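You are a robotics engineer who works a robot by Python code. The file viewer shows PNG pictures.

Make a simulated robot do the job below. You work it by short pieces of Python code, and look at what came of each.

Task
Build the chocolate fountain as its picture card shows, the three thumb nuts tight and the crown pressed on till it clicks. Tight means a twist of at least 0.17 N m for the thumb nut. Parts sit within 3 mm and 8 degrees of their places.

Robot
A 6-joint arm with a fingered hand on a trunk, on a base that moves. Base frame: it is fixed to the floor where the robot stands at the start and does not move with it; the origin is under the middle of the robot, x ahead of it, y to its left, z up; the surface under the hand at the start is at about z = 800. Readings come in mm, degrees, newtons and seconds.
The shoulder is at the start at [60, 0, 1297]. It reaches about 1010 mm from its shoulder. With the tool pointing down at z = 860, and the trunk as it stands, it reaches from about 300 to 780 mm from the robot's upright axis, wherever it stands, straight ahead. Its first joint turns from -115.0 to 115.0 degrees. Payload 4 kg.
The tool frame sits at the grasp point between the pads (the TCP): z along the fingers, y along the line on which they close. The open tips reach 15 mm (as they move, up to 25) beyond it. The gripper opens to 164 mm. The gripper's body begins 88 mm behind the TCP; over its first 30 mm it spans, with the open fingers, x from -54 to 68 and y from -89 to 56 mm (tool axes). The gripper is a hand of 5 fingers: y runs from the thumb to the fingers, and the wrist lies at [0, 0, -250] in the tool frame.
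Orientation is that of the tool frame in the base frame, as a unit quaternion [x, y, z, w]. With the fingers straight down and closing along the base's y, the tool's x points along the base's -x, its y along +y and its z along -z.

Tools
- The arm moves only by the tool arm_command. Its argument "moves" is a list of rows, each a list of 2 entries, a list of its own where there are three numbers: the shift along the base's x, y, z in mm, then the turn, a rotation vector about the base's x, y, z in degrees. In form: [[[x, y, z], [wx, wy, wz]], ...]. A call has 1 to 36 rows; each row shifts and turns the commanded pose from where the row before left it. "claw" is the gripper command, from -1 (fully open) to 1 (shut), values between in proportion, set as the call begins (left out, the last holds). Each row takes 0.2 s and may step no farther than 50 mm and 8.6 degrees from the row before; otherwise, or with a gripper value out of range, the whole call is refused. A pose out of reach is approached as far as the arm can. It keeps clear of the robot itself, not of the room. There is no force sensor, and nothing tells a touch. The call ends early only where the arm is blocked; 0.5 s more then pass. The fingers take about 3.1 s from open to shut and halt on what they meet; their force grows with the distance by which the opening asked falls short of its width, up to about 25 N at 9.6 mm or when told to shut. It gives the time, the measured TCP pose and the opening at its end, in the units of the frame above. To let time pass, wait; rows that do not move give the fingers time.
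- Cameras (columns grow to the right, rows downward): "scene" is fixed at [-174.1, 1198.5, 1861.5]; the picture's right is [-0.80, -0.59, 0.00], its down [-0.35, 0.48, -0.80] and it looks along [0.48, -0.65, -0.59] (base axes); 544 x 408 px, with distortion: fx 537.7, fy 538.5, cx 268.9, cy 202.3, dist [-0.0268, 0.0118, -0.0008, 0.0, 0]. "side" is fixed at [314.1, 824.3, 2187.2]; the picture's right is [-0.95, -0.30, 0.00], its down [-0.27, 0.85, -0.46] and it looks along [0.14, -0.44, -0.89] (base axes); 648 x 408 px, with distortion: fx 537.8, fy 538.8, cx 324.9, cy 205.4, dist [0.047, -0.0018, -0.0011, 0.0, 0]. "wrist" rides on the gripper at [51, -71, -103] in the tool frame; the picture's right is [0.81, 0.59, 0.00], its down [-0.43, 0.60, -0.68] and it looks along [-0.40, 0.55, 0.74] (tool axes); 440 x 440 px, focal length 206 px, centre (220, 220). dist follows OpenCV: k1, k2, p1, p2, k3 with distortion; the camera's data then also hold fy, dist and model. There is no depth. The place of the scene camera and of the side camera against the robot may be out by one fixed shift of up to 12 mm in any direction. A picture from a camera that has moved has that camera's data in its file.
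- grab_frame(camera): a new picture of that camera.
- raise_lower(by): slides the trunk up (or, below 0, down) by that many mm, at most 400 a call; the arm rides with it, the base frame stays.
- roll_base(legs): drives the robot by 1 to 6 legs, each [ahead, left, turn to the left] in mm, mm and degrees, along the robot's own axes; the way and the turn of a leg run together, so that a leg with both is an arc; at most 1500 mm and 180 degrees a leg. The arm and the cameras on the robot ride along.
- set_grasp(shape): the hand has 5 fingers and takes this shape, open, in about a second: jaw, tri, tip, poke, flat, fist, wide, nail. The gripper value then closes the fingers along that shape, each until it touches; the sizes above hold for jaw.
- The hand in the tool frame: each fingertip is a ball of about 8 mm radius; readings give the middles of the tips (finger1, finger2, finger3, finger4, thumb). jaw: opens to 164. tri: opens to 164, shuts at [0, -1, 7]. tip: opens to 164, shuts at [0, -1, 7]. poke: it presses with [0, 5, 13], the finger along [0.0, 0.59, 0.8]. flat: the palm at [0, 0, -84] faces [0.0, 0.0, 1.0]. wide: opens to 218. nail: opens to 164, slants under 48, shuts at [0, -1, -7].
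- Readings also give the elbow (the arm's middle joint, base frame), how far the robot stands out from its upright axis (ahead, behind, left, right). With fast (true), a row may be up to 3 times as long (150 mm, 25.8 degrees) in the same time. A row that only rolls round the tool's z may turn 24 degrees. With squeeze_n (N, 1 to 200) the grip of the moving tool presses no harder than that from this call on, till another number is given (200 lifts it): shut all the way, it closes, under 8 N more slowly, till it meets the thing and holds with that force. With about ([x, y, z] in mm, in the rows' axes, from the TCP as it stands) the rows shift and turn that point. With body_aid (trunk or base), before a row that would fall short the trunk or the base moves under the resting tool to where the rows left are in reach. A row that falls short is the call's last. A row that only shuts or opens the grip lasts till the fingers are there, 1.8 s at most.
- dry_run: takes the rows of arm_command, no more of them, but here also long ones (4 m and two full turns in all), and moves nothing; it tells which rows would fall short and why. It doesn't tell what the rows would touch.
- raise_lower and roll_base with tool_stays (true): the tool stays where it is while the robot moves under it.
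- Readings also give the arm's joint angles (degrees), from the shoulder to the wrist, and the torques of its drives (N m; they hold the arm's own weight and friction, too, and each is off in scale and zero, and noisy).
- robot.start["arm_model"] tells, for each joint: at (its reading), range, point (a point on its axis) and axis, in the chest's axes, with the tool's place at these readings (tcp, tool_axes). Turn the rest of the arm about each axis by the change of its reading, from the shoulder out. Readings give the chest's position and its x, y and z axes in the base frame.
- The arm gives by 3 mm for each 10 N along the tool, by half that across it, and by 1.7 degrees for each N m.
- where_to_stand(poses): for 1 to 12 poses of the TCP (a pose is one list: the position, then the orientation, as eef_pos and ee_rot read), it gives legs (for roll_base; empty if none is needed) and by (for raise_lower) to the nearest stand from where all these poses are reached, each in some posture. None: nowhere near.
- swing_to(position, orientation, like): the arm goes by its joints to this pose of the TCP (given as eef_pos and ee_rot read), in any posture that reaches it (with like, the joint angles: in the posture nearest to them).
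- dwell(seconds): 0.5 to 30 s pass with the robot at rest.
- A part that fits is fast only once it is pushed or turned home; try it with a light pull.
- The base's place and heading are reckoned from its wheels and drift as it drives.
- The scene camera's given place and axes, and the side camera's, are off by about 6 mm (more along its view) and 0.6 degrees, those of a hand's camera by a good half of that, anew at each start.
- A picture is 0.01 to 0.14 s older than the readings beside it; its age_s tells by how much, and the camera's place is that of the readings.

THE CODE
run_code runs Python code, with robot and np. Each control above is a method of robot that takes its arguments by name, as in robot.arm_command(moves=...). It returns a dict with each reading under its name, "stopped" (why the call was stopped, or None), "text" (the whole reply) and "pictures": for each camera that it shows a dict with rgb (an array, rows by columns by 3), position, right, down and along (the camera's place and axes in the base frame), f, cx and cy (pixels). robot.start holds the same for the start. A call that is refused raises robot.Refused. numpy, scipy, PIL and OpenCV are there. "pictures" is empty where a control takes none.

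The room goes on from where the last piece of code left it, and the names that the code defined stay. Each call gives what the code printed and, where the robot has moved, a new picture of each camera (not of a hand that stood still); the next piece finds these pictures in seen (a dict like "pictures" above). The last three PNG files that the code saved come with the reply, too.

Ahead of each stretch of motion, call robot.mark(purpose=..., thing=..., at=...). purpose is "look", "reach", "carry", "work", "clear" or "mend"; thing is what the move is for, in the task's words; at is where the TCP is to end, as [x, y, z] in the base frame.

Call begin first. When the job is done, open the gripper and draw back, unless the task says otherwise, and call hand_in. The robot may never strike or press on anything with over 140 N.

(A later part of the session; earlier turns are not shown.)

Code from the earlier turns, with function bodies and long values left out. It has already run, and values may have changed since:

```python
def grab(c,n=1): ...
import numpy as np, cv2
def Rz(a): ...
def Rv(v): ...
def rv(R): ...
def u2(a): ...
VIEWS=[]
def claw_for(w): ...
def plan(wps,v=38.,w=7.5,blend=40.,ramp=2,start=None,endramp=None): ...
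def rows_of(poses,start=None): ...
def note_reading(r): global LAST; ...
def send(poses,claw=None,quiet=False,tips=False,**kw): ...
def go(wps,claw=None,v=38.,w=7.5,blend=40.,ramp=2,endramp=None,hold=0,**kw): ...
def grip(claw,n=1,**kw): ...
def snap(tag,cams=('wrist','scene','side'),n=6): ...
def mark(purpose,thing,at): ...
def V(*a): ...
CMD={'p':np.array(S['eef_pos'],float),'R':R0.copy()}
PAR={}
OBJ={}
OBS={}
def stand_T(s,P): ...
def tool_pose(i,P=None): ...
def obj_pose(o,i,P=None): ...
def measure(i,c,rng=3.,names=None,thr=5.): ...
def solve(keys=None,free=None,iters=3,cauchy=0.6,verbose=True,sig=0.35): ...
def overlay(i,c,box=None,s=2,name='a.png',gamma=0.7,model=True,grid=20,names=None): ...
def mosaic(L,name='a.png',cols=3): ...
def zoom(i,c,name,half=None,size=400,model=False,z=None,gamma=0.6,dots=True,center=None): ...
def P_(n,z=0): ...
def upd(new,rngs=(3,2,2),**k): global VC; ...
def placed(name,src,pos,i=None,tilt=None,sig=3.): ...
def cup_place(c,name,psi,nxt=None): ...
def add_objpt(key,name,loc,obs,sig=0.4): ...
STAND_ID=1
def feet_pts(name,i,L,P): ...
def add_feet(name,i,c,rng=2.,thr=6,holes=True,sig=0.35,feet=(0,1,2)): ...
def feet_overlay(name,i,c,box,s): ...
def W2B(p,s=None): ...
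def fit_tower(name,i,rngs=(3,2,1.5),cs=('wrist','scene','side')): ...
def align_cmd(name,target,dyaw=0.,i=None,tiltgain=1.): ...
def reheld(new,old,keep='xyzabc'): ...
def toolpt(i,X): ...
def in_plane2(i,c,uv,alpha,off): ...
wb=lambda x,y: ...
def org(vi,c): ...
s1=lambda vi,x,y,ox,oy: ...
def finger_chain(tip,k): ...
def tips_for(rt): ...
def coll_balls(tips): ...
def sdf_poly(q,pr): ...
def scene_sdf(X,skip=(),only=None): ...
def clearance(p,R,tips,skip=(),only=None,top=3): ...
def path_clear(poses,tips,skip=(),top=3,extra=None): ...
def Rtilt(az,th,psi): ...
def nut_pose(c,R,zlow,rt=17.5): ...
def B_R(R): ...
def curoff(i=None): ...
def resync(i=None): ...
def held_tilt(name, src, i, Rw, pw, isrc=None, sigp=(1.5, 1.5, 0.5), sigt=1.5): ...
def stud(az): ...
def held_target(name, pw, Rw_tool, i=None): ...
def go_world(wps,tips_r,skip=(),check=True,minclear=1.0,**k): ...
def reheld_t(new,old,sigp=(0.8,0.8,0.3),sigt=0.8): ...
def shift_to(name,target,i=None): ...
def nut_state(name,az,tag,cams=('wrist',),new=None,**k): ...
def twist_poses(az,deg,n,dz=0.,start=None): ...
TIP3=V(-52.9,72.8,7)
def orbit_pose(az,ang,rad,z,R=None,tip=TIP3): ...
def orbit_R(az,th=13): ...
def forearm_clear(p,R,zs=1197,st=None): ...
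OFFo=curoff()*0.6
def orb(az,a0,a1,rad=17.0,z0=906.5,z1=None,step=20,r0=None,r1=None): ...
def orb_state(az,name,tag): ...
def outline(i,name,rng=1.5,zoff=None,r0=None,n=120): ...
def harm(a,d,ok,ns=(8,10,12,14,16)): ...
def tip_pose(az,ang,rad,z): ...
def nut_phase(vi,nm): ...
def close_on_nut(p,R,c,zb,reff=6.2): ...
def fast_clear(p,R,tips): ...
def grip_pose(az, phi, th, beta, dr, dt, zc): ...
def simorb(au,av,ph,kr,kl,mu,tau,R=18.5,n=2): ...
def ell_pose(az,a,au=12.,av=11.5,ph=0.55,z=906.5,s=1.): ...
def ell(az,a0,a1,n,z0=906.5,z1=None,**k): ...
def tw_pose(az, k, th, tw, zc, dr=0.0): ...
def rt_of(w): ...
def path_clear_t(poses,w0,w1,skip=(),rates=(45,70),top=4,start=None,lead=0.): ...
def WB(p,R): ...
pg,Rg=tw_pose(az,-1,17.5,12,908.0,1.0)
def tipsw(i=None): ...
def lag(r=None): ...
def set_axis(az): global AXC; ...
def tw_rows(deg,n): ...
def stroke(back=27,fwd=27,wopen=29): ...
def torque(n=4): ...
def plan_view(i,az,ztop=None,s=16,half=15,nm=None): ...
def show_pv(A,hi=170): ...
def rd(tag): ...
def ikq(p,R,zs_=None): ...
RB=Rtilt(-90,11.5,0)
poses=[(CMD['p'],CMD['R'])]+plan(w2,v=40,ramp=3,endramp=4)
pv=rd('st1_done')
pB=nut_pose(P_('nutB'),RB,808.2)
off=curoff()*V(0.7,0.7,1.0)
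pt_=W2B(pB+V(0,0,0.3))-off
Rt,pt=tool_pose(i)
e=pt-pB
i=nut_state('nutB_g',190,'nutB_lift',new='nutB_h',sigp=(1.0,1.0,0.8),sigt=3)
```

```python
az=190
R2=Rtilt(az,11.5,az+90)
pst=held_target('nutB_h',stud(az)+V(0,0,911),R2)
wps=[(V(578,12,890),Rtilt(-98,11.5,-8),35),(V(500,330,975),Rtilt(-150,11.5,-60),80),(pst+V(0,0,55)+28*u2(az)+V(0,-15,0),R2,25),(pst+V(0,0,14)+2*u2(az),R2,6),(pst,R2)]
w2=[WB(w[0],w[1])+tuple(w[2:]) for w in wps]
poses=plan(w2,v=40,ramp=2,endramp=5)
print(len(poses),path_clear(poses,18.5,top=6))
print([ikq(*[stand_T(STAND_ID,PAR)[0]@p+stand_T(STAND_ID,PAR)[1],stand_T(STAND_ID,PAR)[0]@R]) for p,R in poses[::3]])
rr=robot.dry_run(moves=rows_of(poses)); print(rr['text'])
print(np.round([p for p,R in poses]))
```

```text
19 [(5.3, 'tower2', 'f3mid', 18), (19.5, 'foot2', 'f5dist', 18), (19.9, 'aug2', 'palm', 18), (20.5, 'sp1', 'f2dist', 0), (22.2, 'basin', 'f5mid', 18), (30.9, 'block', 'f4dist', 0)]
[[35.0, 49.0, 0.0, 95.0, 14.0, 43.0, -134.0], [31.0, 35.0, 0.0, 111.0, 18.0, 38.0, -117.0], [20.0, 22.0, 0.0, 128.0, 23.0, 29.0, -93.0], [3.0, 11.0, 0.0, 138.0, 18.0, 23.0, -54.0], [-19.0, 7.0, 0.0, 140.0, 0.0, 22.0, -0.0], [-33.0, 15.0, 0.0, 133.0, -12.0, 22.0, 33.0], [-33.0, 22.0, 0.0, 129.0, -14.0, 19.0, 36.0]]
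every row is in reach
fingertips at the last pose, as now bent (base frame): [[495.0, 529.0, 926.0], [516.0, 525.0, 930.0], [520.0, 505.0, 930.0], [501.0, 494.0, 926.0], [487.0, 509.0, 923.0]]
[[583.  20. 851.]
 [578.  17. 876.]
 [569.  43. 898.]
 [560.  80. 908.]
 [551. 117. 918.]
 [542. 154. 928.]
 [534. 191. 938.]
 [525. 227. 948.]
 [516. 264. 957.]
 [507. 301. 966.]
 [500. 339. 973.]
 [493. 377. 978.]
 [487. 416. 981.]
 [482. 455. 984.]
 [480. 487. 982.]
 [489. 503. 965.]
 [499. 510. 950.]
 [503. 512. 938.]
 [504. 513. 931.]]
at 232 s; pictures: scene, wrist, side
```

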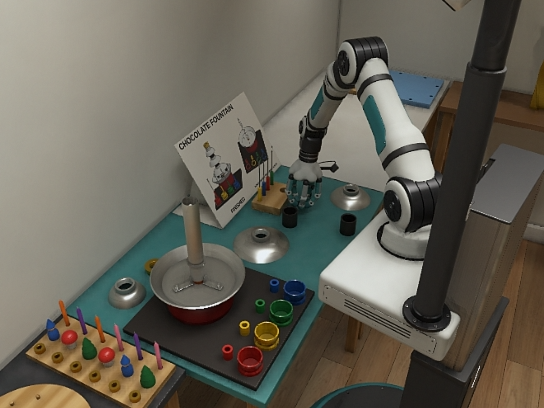

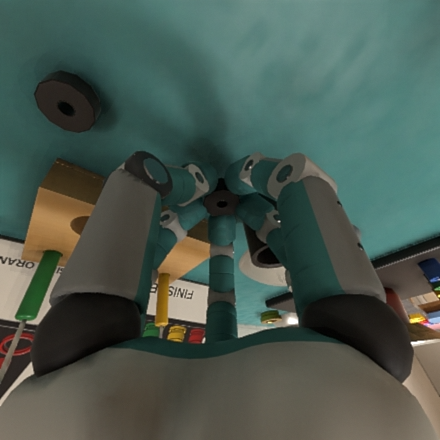

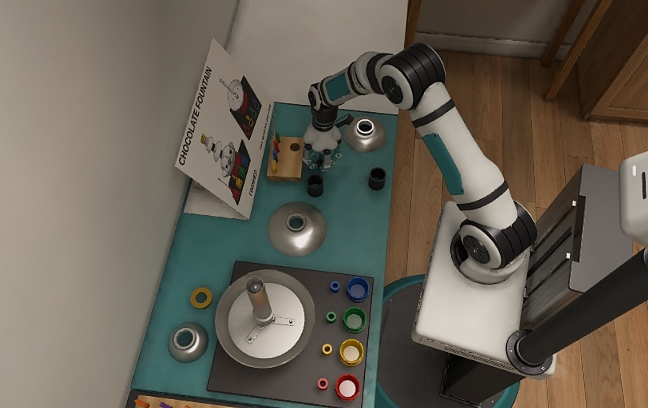

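```python
poses=plan(w2,v=38,ramp=2,endramp=8)
mark('carry','thumb nut',poses[-1][0])
r=send(poses,tips=True)
i=nut_state('nutB_h',az,'st2_hover',cams=('wrist','scene','side'),new='nutB_h2',sigp=(0.3,0.3,0.3),sigt=0.8)
mosaic([zoom(i,'wrist','nutB_h2',40,size=480),zoom(i,'scene','nutB_h2',25,size=480),zoom(i,'side','nutB_h2',25,size=480)],'a.png',3)
overlay(i,'wrist',(110,100,330,320),4,'b.png',0.7,False)
```

```text
t=237.4 pos=[503.8, 512.3, 934.4] d=[0.0, -0.3, 3.1] dR=[-0.17, 0.15, 0.66] yaw=-79.5 w=21.2 q=[-32.6, 20.9, 0.0, 129.8, -13.0, 19.1, 33.8] tq=[0.98, -16.43, 0.85, -6.12, 0.02, -0.33, 0.0] zs=1197.9 
   tips [[17.4, -6.6, 5.8], [11.1, 13.1, 6.3], [-10.7, 13.9, 5.7], [-15.8, -6.3, 5.7], [-0.3, -18.1, 5.5]]
st2_hover nut-stud [  0.07  -0.63 913.83] tilt [-1.97  0.33] off [ 0.06 -0.65  2.73] in hand [np.float64(-0.15), np.float64(-0.01), np.float64(-20.26), np.float64(-0.15), np.float64(0.43)]
at 237 s; pictures: scene, wrist, side, a.png, b.png
```

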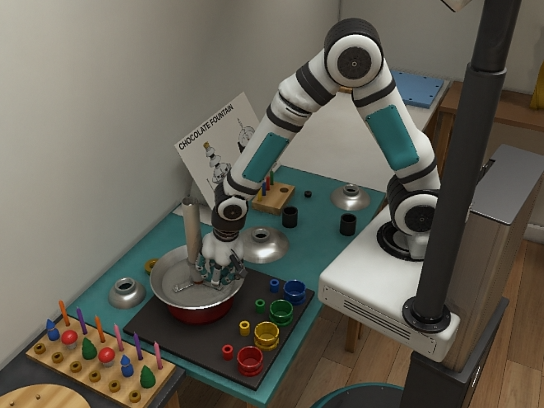

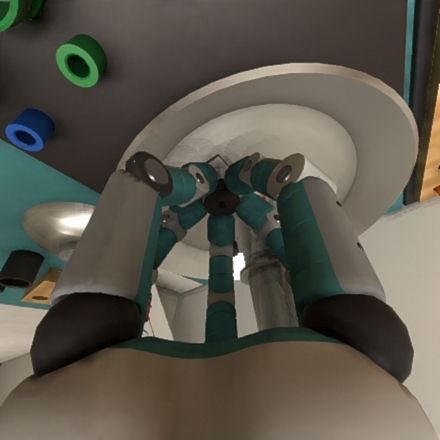

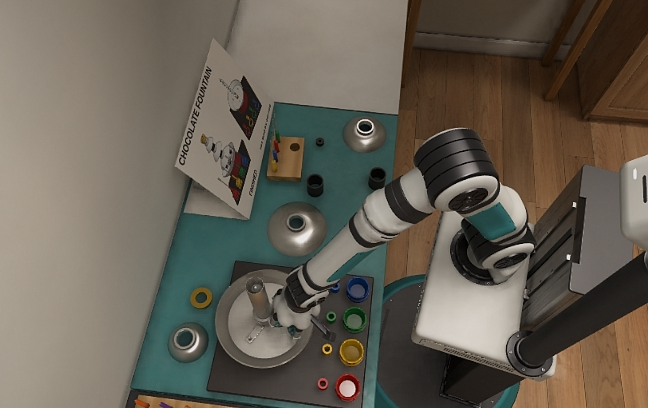

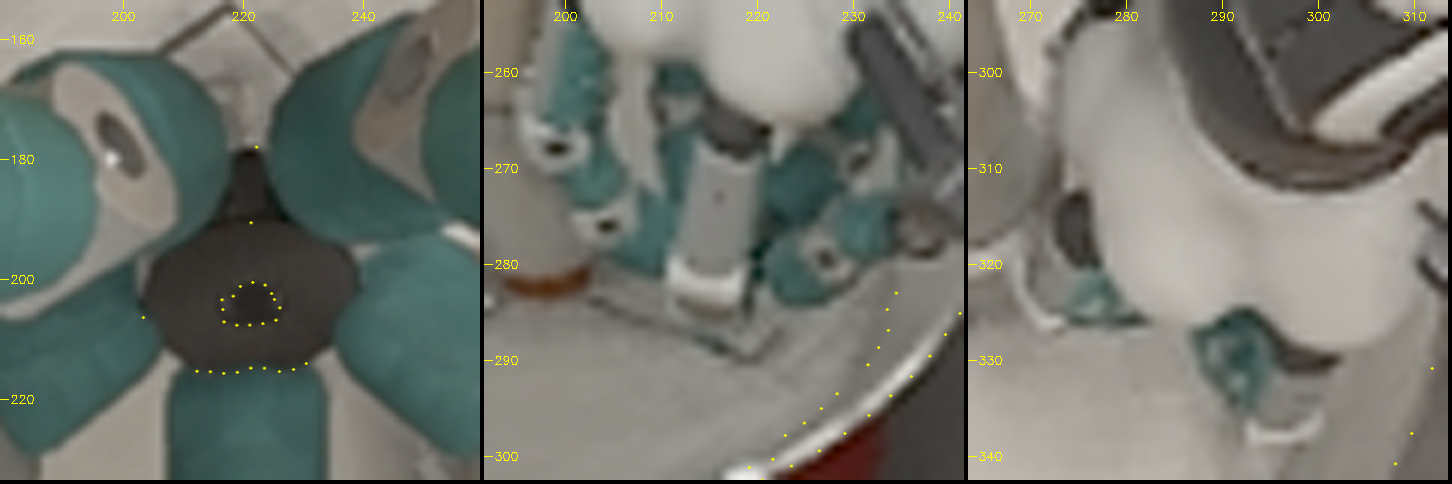

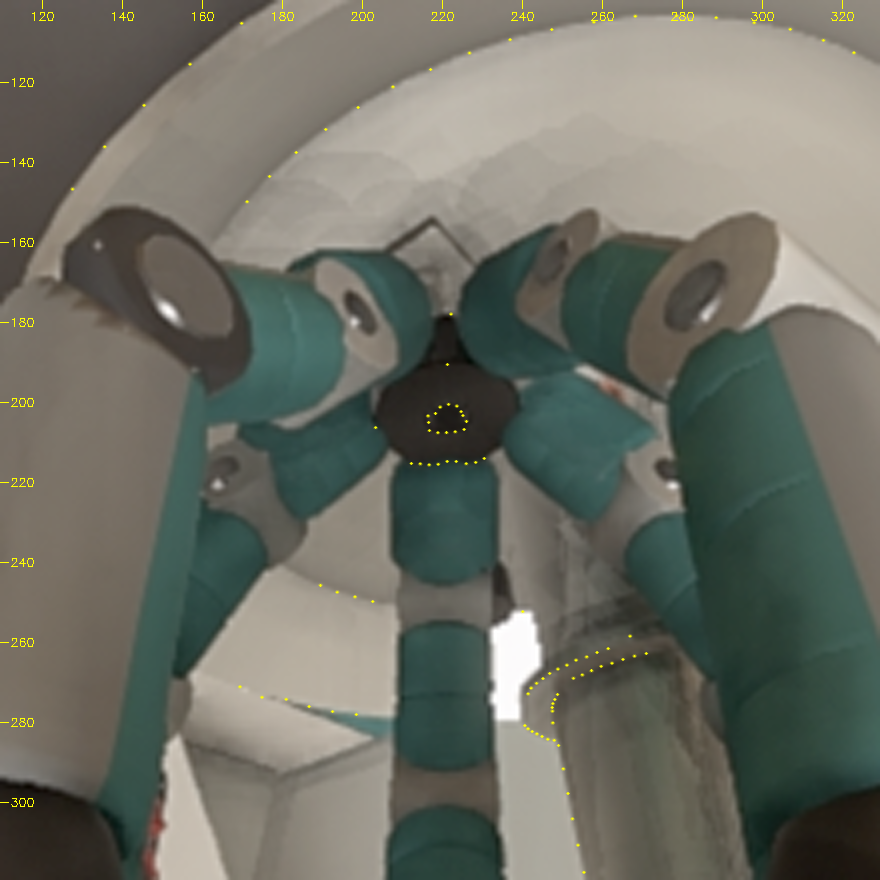

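```python
pt_=shift_to('nutB_h2',stud(az)+V(0,0,906.5))
mark('carry','thumb nut',pt_)
r=go([(pt_,CMD['R'])],v=4,ramp=0,tips=True)
i=nut_state('nutB_h2',az,'st2_tip',new='nutB_h3',sigp=(0.2,0.2,0.2),sigt=0.3)
mosaic([zoom(i,'wrist','nutB_h3',40,size=480)],'a.png',1)
```

```text
t=238.1 pos=[503.6, 511.0, 926.5] d=[-0.1, -2.2, 2.5] dR=[-0.24, 0.07, 0.57] yaw=-79.5 w=21.3 q=[-32.6, 22.1, 0.0, 129.7, -13.7, 18.1, 34.7] tq=[0.38, -16.04, 0.76, -6.03, -0.14, -0.25, 0.02] zs=1197.9 
   tips [[17.4, -6.6, 5.8], [11.1, 13.1, 6.3], [-11.5, 15.3, 6.0], [-17.1, -4.9, 5.5], [-0.3, -18.1, 5.5]]
st2_tip nut-stud [  0.16   0.17 906.16] tilt [-1.9   0.34] off [ 0.17 -0.6   2.43] in hand [np.float64(-0.12), np.float64(0.11), np.float64(-20.3), np.float64(-0.08), np.float64(0.01)]
at 238 s; pictures: scene, wrist, side, a.png
```

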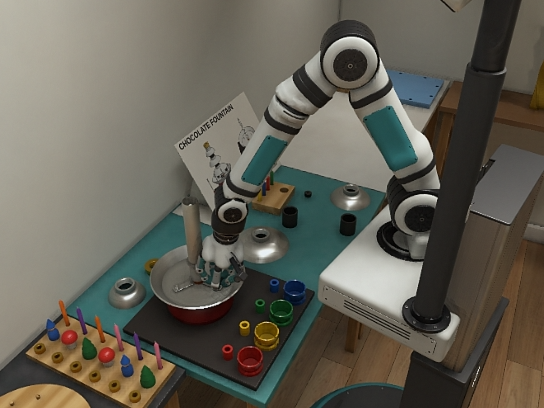

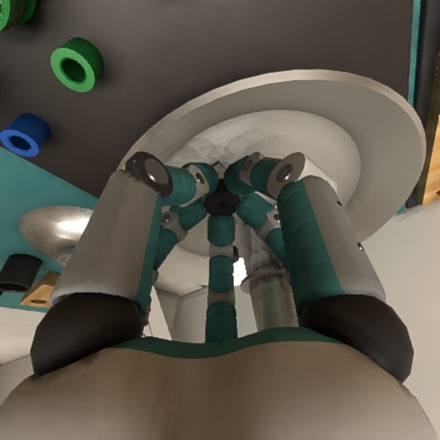

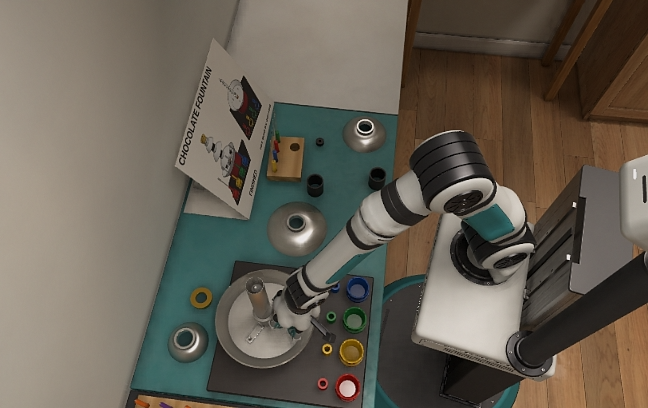

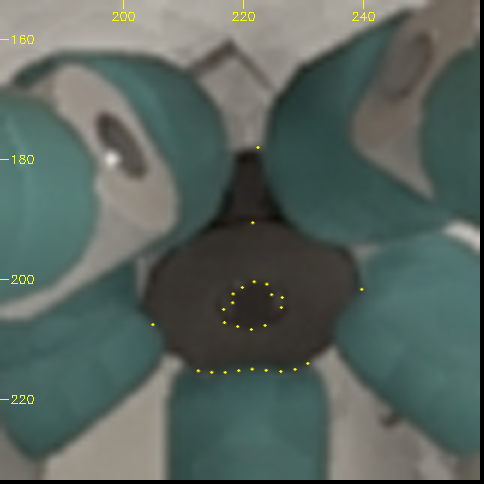

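```python
def slide_on(az,name,tag):
    pt_=shift_to(name,stud(az)+V(0,0,901.5))
    mark('carry','thumb nut',pt_)
    go([(pt_,CMD['R'])],v=3,ramp=0,tips=True)
    n1=name+'a'; i=nut_state(name,az,tag+'_in',new=n1,sigp=(0.4,0.4,0.6),sigt=0.8)
    R_,p_=obj_pose(OBJ[n1],i); L=[zoom(i,'wrist',n1,40,size=480)]
    if p_[2]<903.0 and np.hypot(*(p_-stud(az))[:2])<1.2:
        pt_=CMD['p']+V(0,0,896.6-p_[2]); set_axis(az)
        p0,R0_=pt_,CMD['R']
        poses=[(0.5*(CMD['p']+pt_),R0_),(pt_,R0_)]+[(AXC+Rz(-4*k)@(p0-AXC)-V(0,0,0.3*k),Rz(-4*k)@R0_) for k in (1,2)]
        mark('work','thumb nut',poses[-1][0])
        send(poses,tips=True)
        n2=name+'b'; i=nut_state(n1,az,tag+'_on',new=n2,sigp=(0.5,0.5,1.0),sigt=1.0); L.append(zoom(i,'wrist',n2,40,size=480))
    mosaic(L,'a.png',2)
slide_on(az,'nutB_h3','st2')
```

```text
t=239.0 pos=[501.7, 512.0, 920.1] d=[-1.8, -1.1, 0.8] dR=[-0.17, 0.15, 0.66] yaw=-79.5 w=21.5 q=[-32.6, 22.8, 0.0, 129.7, -14.2, 17.5, 35.1] tq=[1.18, -16.9, 0.5, -6.32, -0.04, -0.39, -0.09] zs=1197.9 
   tips [[17.4, -6.6, 5.8], [11.1, 13.1, 6.3], [-11.5, 15.3, 6.0], [-17.1, -4.9, 5.5], [-0.3, -18.1, 5.5]]
st2_in nut-stud [ -0.19  -0.36 901.08] tilt [-0.95 -0.07] off [-0.18 -1.04  2.  ] in hand [np.float64(-0.18), np.float64(0.33), np.float64(-20.28), np.float64(-0.8), np.float64(0.61)]
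t=240.3 pos=[502.0, 512.7, 918.2] d=[-1.5, -0.5, 3.9] dR=[-0.38, -0.19, 0.32] yaw=-87.8 w=21.5 q=[-33.9, 23.7, 0.0, 129.1, -20.3, 18.5, 50.4] tq=[0.88, -13.57, 0.75, -4.45, -0.05, -0.23, 0.1] zs=1197.9 
   tips [[17.4, -6.6, 5.8], [10.6, 15.6, 7.2], [-10.0, 14.9, 6.7], [-16.0, -4.8, 6.4], [-0.3, -16.6, 6.0]]
st2_on nut-stud [ -0.44  -0.11 897.99] tilt [ 0.25 -0.52] off [-0.66 -0.74  3.85] in hand [np.float64(0.02), np.float64(0.8), np.float64(-20.15), np.float64(-1.46), np.float64(0.91)]
at 240 s; pictures: scene, wrist, side, a.png
```

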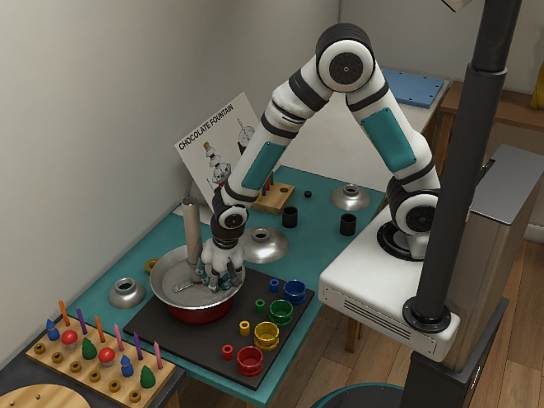

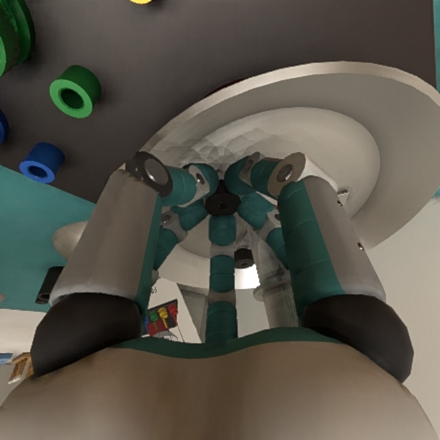

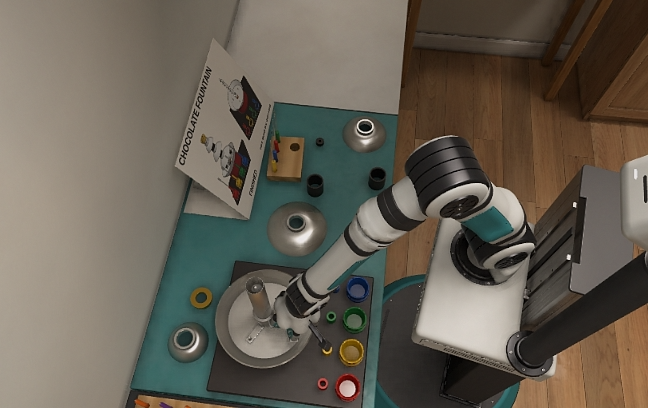

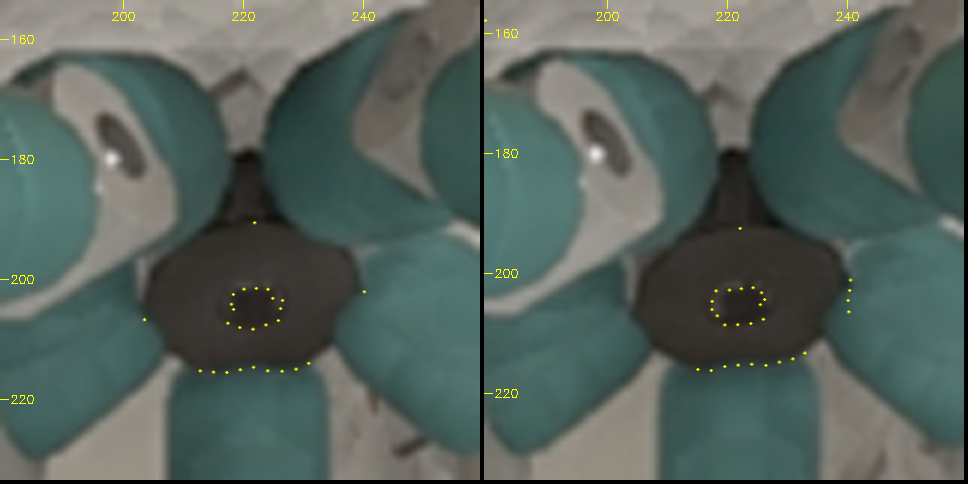

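```python
def to_orbit_poses(az):
    i=len(VIEWS)-1; Rc=stand_T(STAND_ID,PAR)[0]@CMD['R']; pc=tool_pose(i)[1]; Ro=orbit_R(az)
    pe=orbit_pose(az,az+105,25.5,907.)
    Rm=Rv(rv(Ro@Rc.T)*0.45)@Rc
    wps=[(pc-22*Rc[:,2]+3*u2(az),Rc,8),(stud(az)+62*u2(az)+10*u2(az+90)+V(0,0,960),Rm,25),(pe+V(0,0,22)+4*u2(az),Ro,10),(pe,Ro)]
    w2=[WB(w[0],w[1])+tuple(w[2:]) for w in wps]; w2[-1]=(w2[-1][0]-OFFo,w2[-1][1])
    return plan(w2,v=14,w=4.2,ramp=0,endramp=4)
OFFo=V(-0.4,-0.8,0.6)
placed('nut2_0','nutB_h3b',[*stud(az)[:2],898.0],i=len(VIEWS),sig=0.3)
OBJ['nutB_h3b']['v1']=len(VIEWS)
poses=to_orbit_poses(az); print(len(poses)); print(np.round([p for p,R in poses]))
print(path_clear_t(poses,31,164,top=6,lead=0.05))
print([ikq(*[stand_T(STAND_ID,PAR)[0]@p+stand_T(STAND_ID,PAR)[1],stand_T(STAND_ID,PAR)[0]@R]) for p,R in poses[::2]])
print(robot.dry_run(moves=rows_of(poses))['text'])
```

```text
18
[[499. 513. 927.]
 [494. 511. 939.]
 [486. 508. 943.]
 [477. 505. 947.]
 [468. 501. 951.]
 [460. 498. 954.]
 [452. 494. 956.]
 [446. 491. 958.]
 [442. 488. 958.]
 [439. 486. 958.]
 [436. 483. 958.]
 [433. 480. 957.]
 [431. 478. 956.]
 [429. 476. 955.]
 [428. 475. 949.]
 [429. 475. 941.]
 [430. 475. 936.]
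 [431. 475. 933.]]
[(0.8, 'tower2', 'f2mid', 0, 48), (2.2, 'basin', 'f2dist', 17, 164), (11.7, 'foot2', 'f3dist', 17, 164), (14.8, 'aug2', 'f2dist', 0, 48), (25.1, 'shaft', 'f2dist', 0, 48), (27.3, 'seal2', 'f2dist', 0, 48)]
[[-34.0, 22.0, 0.0, 129.0, -19.0, 19.0, 49.0], [-34.0, 19.0, 0.0, 131.0, -12.0, 22.0, 39.0], [-32.0, 17.0, 0.0, 132.0, -4.0, 26.0, 23.0], [-31.0, 15.0, 0.0, 132.0, 1.0, 30.0, 11.0], [-30.0, 16.0, 0.0, 132.0, 4.0, 34.0, 0.0], [-29.0, 17.0, 0.0, 130.0, 6.0, 39.0, -9.0], [-29.0, 19.0, 0.0, 128.0, 6.0, 43.0, -17.0], [-28.0, 21.0, 0.0, 127.0, 6.0, 45.0, -22.0], [-28.0, 23.0, 0.0, 126.0, 6.0, 43.0, -22.0]]
every row is in reach
fingertips at the last pose, as now bent (base frame): [[413.0, 482.0, 933.0], [431.0, 493.0, 927.0], [446.0, 478.0, 925.0], [437.0, 460.0, 928.0], [417.0, 462.0, 933.0]]
at 240 s; pictures: scene, wrist, side
```

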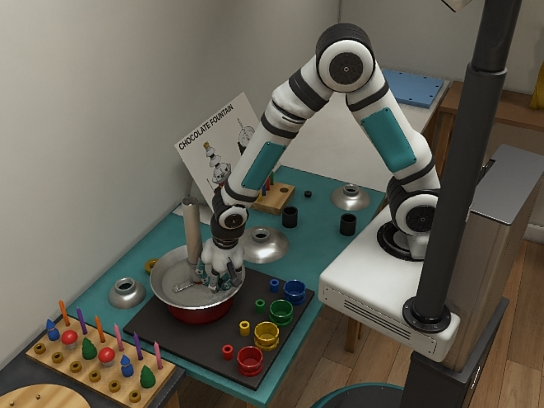

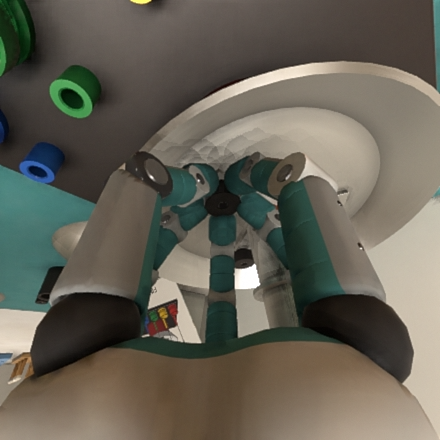

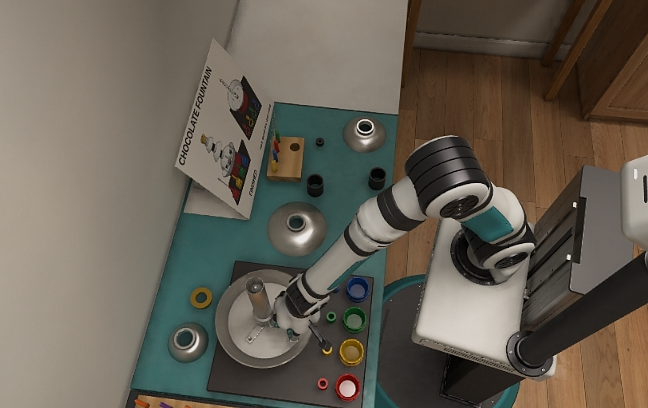

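```python
def leave_to_orbit(az,name,tag):
    i=len(VIEWS)-1; Rc=stand_T(STAND_ID,PAR)[0]@CMD['R']; pc=tool_pose(i)[1]; Ro=orbit_R(az)
    p1=pc-20*Rc[:,2]+3*u2(az)
    first=[(CMD['p'],CMD['R'])]+plan([WB(p1,Rc)],v=13,ramp=1,endramp=0)
    pe=orbit_pose(az,az+110,23,907.5); Rm=Rv(rv(Ro@Rc.T)*0.45)@Rc
    wps=[(stud(az)+60*u2(az)+8*u2(az+90)+V(0,0,958),Rm,25),(pe+V(0,0,20)+3*u2(az),Ro,10),(pe,Ro)]
    w2=[WB(w[0],w[1])+tuple(w[2:]) for w in wps]; w2[-1]=(w2[-1][0]-OFFo,w2[-1][1])
    second=plan(w2,v=14,w=4.2,ramp=0,endramp=4,start=first[-1])
    cl=path_clear_t(second,31,164,top=6,lead=0.05,start=first[-1]); print(len(first),len(second),cl)
    assert cl[0][0]>2 and len(second)>=16
    assert 'every row is in reach' in robot.dry_run(moves=rows_of(first+second))['text']
    mark('clear','thumb nut',first[-1][0]); send(first,claw_for(31),quiet=True)
    mark('reach','thumb nut',second[-1][0]); send(second,-1.0,tips=True,squeeze_n=200)
    a,b=orb_state(az,name,tag); mosaic([a,b],'a.png',2)
leave_to_orbit(az,'nut2','st2_orb0')
```

```text
4 16 [(2.8, 'basin', 'f2dist', 15, 164), (9.8, 'foot2', 'f3dist', 15, 164), (11.8, 'tower2', 'f2mid', 0, 48), (30.5, 'aug2', 'f2prox', 0, 48), (33.2, 'seal2', 'f3dist', 15, 164), (41.7, 'shaft', 'f3dist', 15, 164)]
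t=245.8 pos=[430.7, 476.7, 936.7] d=[-0.8, -1.9, 2.7] dR=[0.18, 0.07, 0.4] yaw=-43.0 w=163.2 q=[-28.3, 22.7, 0.0, 126.6, 6.1, 43.0, -23.1] tq=[0.68, -16.04, 0.8, -5.68, 0.04, 0.27, 0.08] zs=1197.9 
   tips [[86.3, -27.9, 7.1], [52.9, 73.4, 6.9], [-53.1, 73.5, 6.9], [-85.9, -27.8, 7.6], [-0.1, -90.7, 5.9]]
st2_orb0 nut z 897.74 +- 0.29 tip r 22.5 ang -56.0 z 909.0 off [ 0.34 -0.44  2.19] tip3 [-53.1, 73.5, 6.9]
at 246 s; pictures: scene, wrist, side, a.png
```

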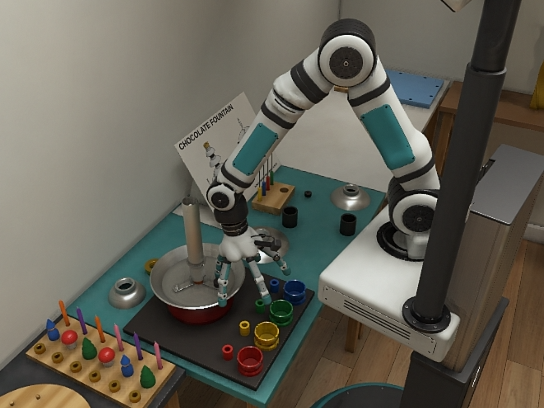

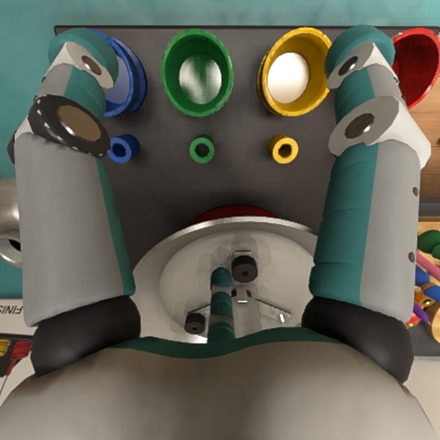

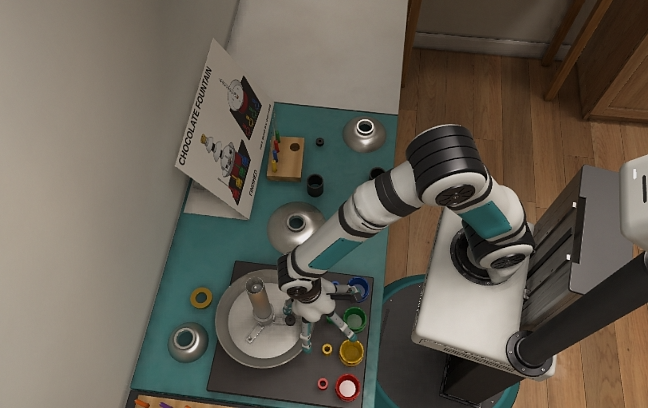

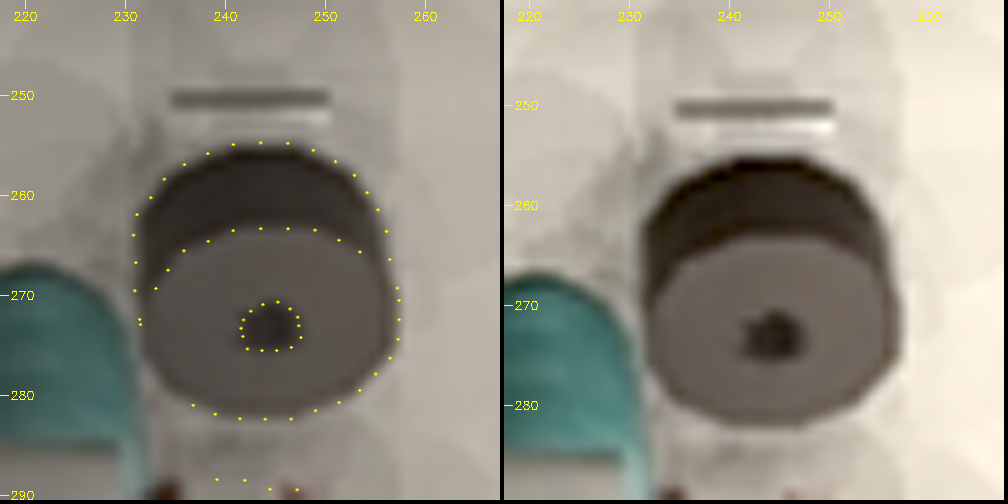

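```python
OFFo=V(0.0,-0.5,0.6)
kw=dict(au=12.4,av=11.9)
poses=[ell_pose(az,45,z=907,s=1.7,**kw)]+ell(az,40,1120,35,907,906.4,**kw)
mark('work','thumb nut',poses[-1][0])
r=send(poses,tips=True)
a,b=orb_state(az,'nut2','st2_orb1'); mosaic([a,b],'a.png',2)
```

```text
t=253.5 pos=[428.1, 489.5, 935.4] d=[3.3, -1.9, 2.5] dR=[0.25, -0.34, 0.3] yaw=-43.2 w=164.0 q=[-30.3, 22.8, 0.0, 126.3, 6.5, 42.7, -21.4] tq=[-0.39, -15.32, 0.91, -2.4, 0.29, 1.45, -0.1] zs=1196.8 
   tips [[86.3, -27.9, 7.1], [52.9, 73.4, 6.9], [-58.8, 77.2, 3.3], [-85.9, -27.8, 7.6], [-0.1, -90.7, 5.9]]
st2_orb1 nut z 896.11 +- 0.3 tip r 18.4 ang -24.0 z 911.4 off [ 3.58 -0.67  3.05] tip3 [-58.8, 77.2, 3.3]
at 254 s; pictures: scene, wrist, side, a.png
```

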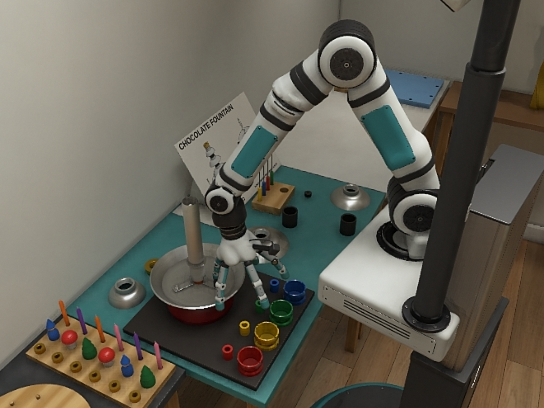

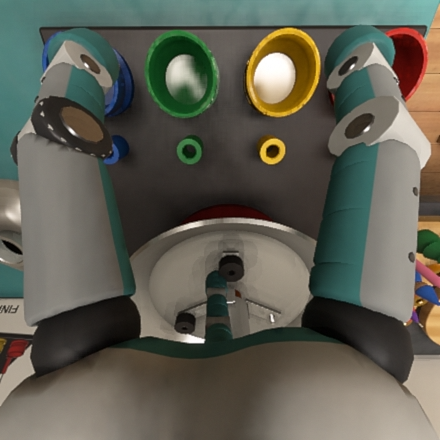

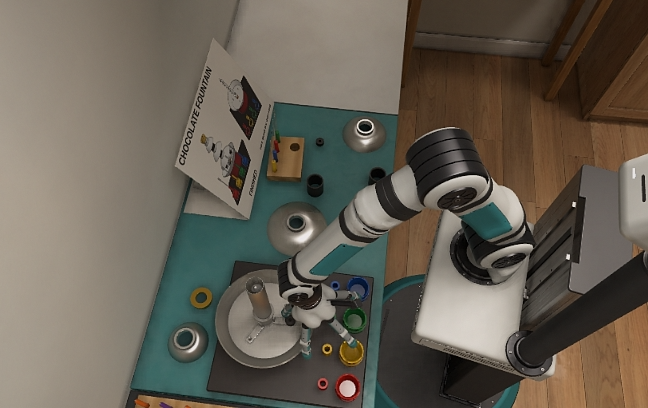

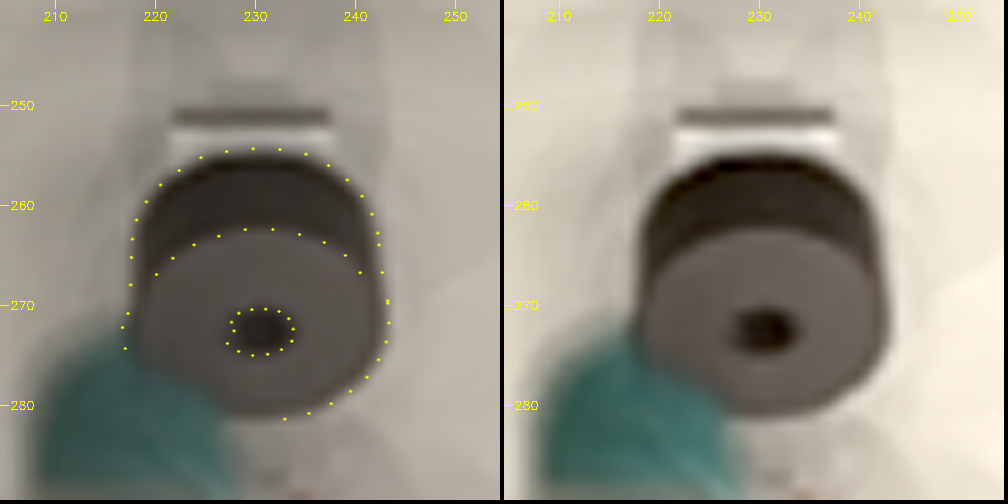

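```python
def ell_pose(az,a,au=12.,av=11.5,ph=0.55,z=906.5,s=1.,cu=0.,zm=0.):
    u=u2(az+180); v=u2(az+90); a=np.radians(a); C=s*(au*np.cos(a+ph)*u+av*np.sin(a)*v)+cu*u; R=orbit_R(az)
    return (W2B(stud(az)+C+V(0,0,z-zm*np.cos(a))-R@TIP3)-OFFo,B_R(R))
kw=dict(au=12.4,av=11.9,cu=2.0,zm=0.8)
poses=ell(az,40,1150,36,905.4,904.8,**kw)
mark('work','thumb nut',poses[-1][0])
r=send(poses,tips=True)
a,b=orb_state(az,'nut2','st2_orb2'); mosaic([a,b],'a.png',2)
```

```text
t=261.5 pos=[422.6, 485.3, 934.9] d=[1.5, -1.9, 3.9] dR=[0.06, -0.41, -0.04] yaw=-43.5 w=164.0 q=[-30.1, 22.3, 0.0, 127.5, 6.4, 42.1, -21.2] tq=[-1.45, -14.89, 0.37, -4.54, 0.31, 0.92, -0.28] zs=1198.2 
   tips [[86.3, -27.9, 7.1], [52.9, 73.4, 6.9], [-58.0, 71.7, 5.9], [-85.9, -27.8, 7.6], [-0.1, -90.7, 5.9]]
st2_orb2 nut z 894.25 +- 0.29 tip r 17.5 ang -69.0 z 908.7 off [ 1.72 -1.27  3.82] tip3 [-58.0, 71.7, 5.9]
at 262 s; pictures: scene, wrist, side, a.png
```

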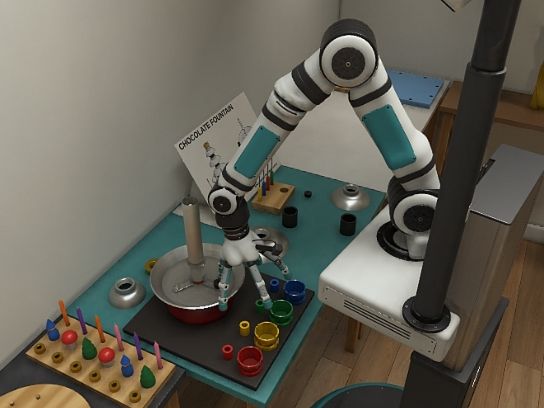

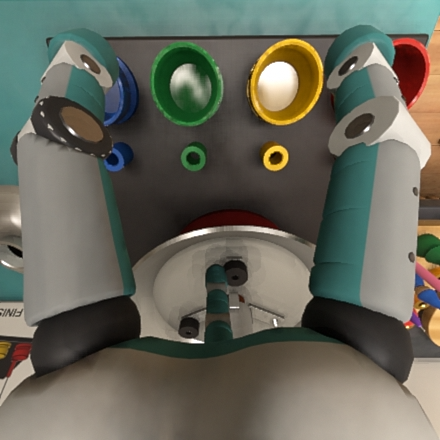

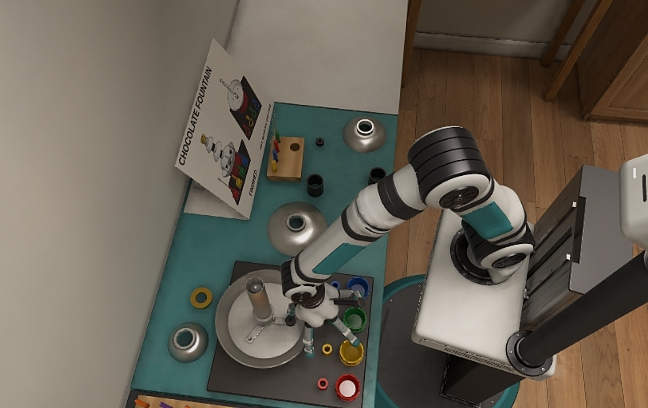

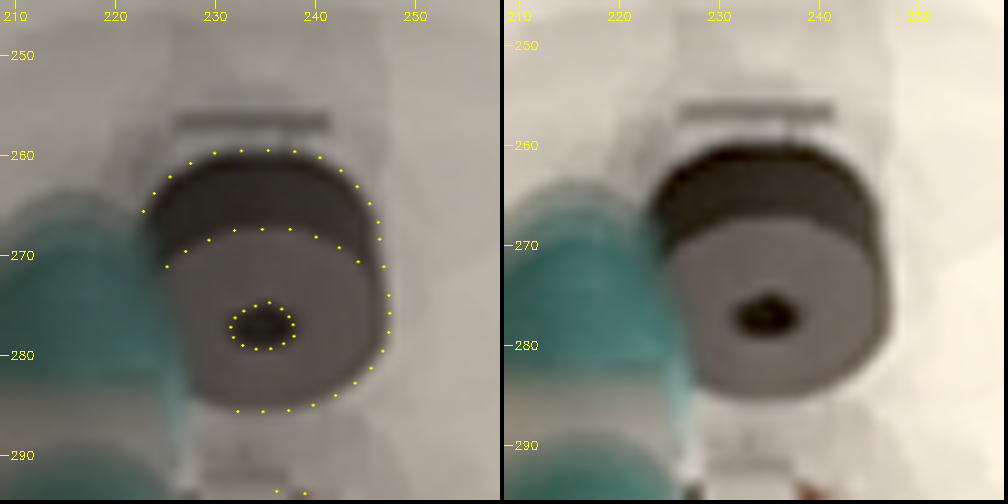

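```python
poses=ell(az,70,120+720,26,904.6,904.2,**kw)
mark('work','thumb nut',poses[-1][0])
r=send(poses,tips=True)
a,b=orb_state(az,'nut2','st2_orb3'); mosaic([a,b],'a.png',2)
def orbit_to_hover(az,th=17.5,tw=12,run=True):
    global pg,Rg
    i=len(VIEWS)-1; Rt,pt=tool_pose(i); t=pt+Rt@np.array(LAST['fingertips'][2])-stud(az); ta=np.degrees(np.arctan2(t[1],t[0]))
    pg,Rg=tw_pose(az,-1,th,tw,908.0,1.0); R0_=orbit_R(az)
    p1=orbit_pose(az,ta,18,925); p2=orbit_pose(az,ta,18,945); ph=pg-Rg[:,2]*32
    mid=0.5*(p2+ph)+V(0,0,10)+8*u2(az)
    wps=[WB(p1,R0_)+(5,),WB(mid,Rv(rv(Rg@R0_.T)*0.55)@R0_)+(20,),WB(ph,Rg)+(8,),WB(pg-Rg[:,2]*13,Rg)]
    poses=plan(wps,v=9,w=4,ramp=1)
    cl=path_clear_t(poses[2:],164,31,start=poses[1],lead=0.4); print(len(poses),cl); print(path_clear_t(poses[:2],164,31))
    print([ikq(*[stand_T(STAND_ID,PAR)[0]@p+stand_T(STAND_ID,PAR)[1],stand_T(STAND_ID,PAR)[0]@R]) for p,R in poses[::2]])
    print(robot.dry_run(moves=rows_of(poses))['text'][:200])
    return poses
poses=orbit_to_hover(az)
```

```text
t=267.3 pos=[402.1, 482.9, 933.2] d=[-10.5, -3.7, 2.1] dR=[-0.47, 0.94, 0.31] yaw=-43.1 w=163.3 q=[-30.9, 21.9, 0.0, 129.0, 6.9, 42.6, -21.1] tq=[3.12, -19.5, 0.51, -16.07, -0.49, -4.61, 0.04] zs=1197.6 
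   tips [[86.3, -27.9, 7.1], [52.9, 73.4, 6.9], [-46.7, 76.0, 7.8], [-85.9, -27.8, 7.6], [-0.1, -90.7, 5.9]]
st2_orb3 nut z 893.71 +- 0.65 tip r 20.4 ang -159.0 z 904.4 off [-8.98 -3.05  2.69] tip3 [-46.7, 76.0, 7.8]
18 [(4.8, 'tower2', 'f3mid', 15, 31), (5.8, 'nut2_85', 'f5dist', 15, 31), (9.0, 'basin', 'f5mid', 15, 31), (16.6, 'foot2', 'f5dist', 15, 31)]
[(-4.0, 'nut2_85', 'f3dist', 0, 155), (7.3, 'foot2', 'f3dist', 0, 155), (10.3, 'basin', 'f3dist', 0, 155), (42.0, 'tower2', 'wrist', 0, 155)]
[[-31.0, 22.0, 0.0, 128.0, 7.0, 42.0, -20.0], [-32.0, 19.0, 0.0, 129.0, 7.0, 44.0, -19.0], [-32.0, 16.0, 0.0, 131.0, 7.0, 39.0, -15.0], [-32.0, 14.0, 0.0, 134.0, 6.0, 33.0, -10.0], [-32.0, 12.0, 0.0, 136.0, 4.0, 27.0, -4.0], [-32.0, 13.0, 0.0, 136.0, 1.0, 22.0, 2.0], [-32.0, 14.0, 0.0, 136.0, -3.0, 16.0, 9.0], [-32.0, 16.0, 0.0, 136.0, -14.0, 11.0, 24.0], [-32.0, 19.0, 0.0, 136.0, -21.0, 9.0, 31.0]]
every row is in reach
fingertips at the last pose, as now bent (base frame): [[442.0, 579.0, 914.0], [544.0, 585.0, 944.0], [584.0, 494.0, 946.0], [507.0, 420.0, 914.0], [420.0, 477.0, 896.0]]
at 267 s; pictures: scene, wrist, side, a.png
```

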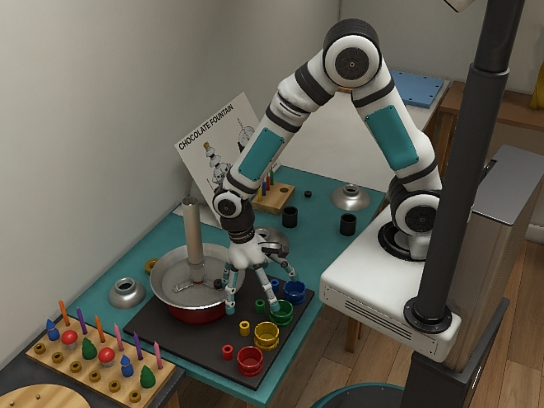

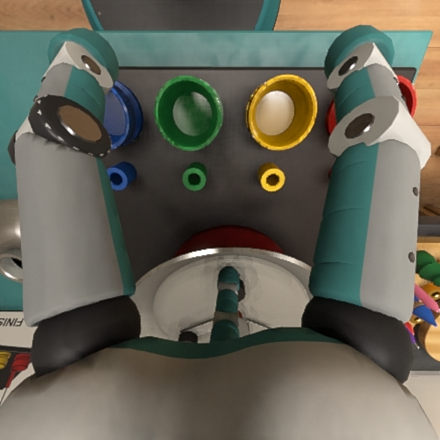

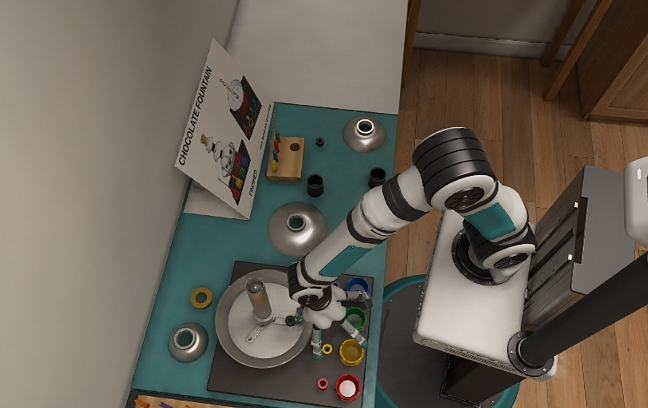

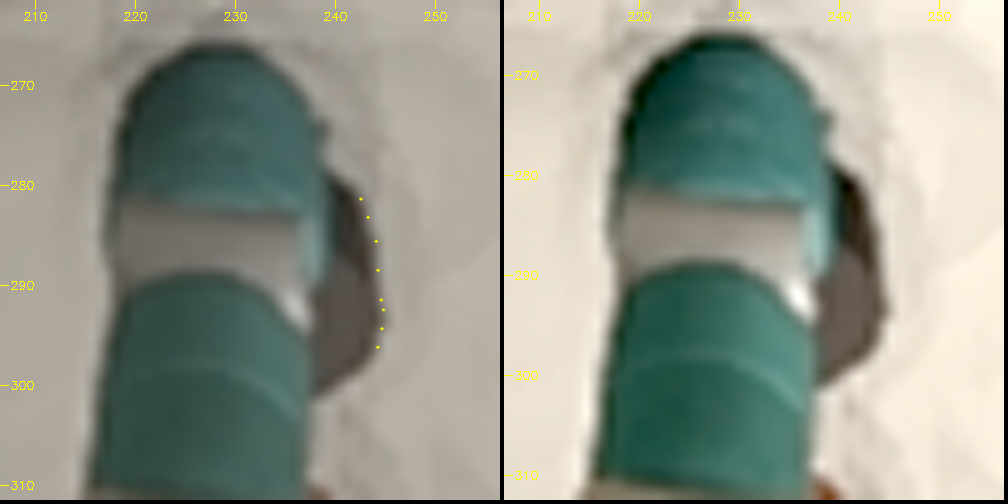

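```python
def orbit_to_hover(az,th=17.5,tw=12):
    global pg,Rg
    i=len(VIEWS)-1; Rt,pt=tool_pose(i); t=pt+Rt@np.array(LAST['fingertips'][2])-stud(az); ta=np.degrees(np.arctan2(t[1],t[0]))
    pg,Rg=tw_pose(az,-1,th,tw,908.0,1.0); R0_=orbit_R(az)
    first=[WB(orbit_pose(az,ta,19,908),R0_)]
    p1=orbit_pose(az,ta,18,925); p2=orbit_pose(az,ta,18,945); ph=pg-Rg[:,2]*32
    mid=0.5*(p2+ph)+V(0,0,10)+8*u2(az)
    wps=[WB(p1,R0_)+(5,),WB(mid,Rv(rv(Rg@R0_.T)*0.55)@R0_)+(20,),WB(ph,Rg)+(8,),WB(pg-Rg[:,2]*13,Rg)]
    poses=first+plan(wps,v=10,w=4.2,ramp=0,endramp=1,start=first[0])
    cl=path_clear_t(poses[2:],164,31,start=poses[1],lead=0.4); print(len(poses),cl); print(path_clear_t(poses[:2],164,31))
    assert cl[0][0]>2 and 'every row is in reach' in robot.dry_run(moves=rows_of(poses))['text']
    return poses
poses=orbit_to_hover(az)
mark('reach','thumb nut',poses[-1][0])
r=send(poses,claw_for(31),tips=True)
a,b=orb_state(az,'nut2','st2_hover'); 
i=len(VIEWS)-1; Rt,pt=tool_pose(i); print('err',pt-(pg-Rg[:,2]*13),rv(Rt@Rg.T))
mosaic([a,show_pv(plan_view(i,az,nm=f'nut2_{i}'))],'a.png',2)
for c in ('scene','side'): VIEWS[i][c]=grab(c,6)
overlay(i,'scene',(120,190,320,390),4,'b.png',0.7,True)
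overlay(i,'side',(190,230,390,408),4,'c.png',0.7,True)
```

```text
16 [(4.8, 'tower2', 'f3mid', 13, 31), (5.8, 'nut2_85', 'f5dist', 13, 31), (9.0, 'basin', 'f5mid', 13, 31), (16.6, 'foot2', 'f5dist', 13, 31)]
[(2.2, 'nut2_85', 'f3dist', 0, 155), (10.2, 'basin', 'f3dist', 0, 150), (11.8, 'foot2', 'f3dist', 0, 155), (49.8, 'tower2', 'wrist', 0, 155)]
t=271.0 pos=[497.3, 508.9, 929.3] d=[-0.9, -1.1, 2.9] dR=[-0.2, -0.03, 0.39] yaw=-67.7 w=31.4 q=[-32.0, 19.2, 0.0, 135.8, -21.8, 8.2, 30.6] tq=[1.32, -14.76, 0.68, -5.0, -0.13, -0.44, 0.02] zs=1197.5 
   tips [[21.4, -7.3, 6.1], [15.0, 18.6, 5.9], [-14.0, 18.8, 6.6], [-22.2, -6.7, 7.3], [-0.5, -23.7, 8.4]]
st2_hover nut z 893.86 +- 0.23 tip r 19.2 ang -27.0 z 928.9 off [-0.39 -0.84  3.08] tip3 [-14.0, 18.8, 6.6]
err [-0.39 -0.84  3.08] [-0.08 -0.05  0.37]
at 271 s; pictures: scene, wrist, side, a.png, b.png, c.png
```

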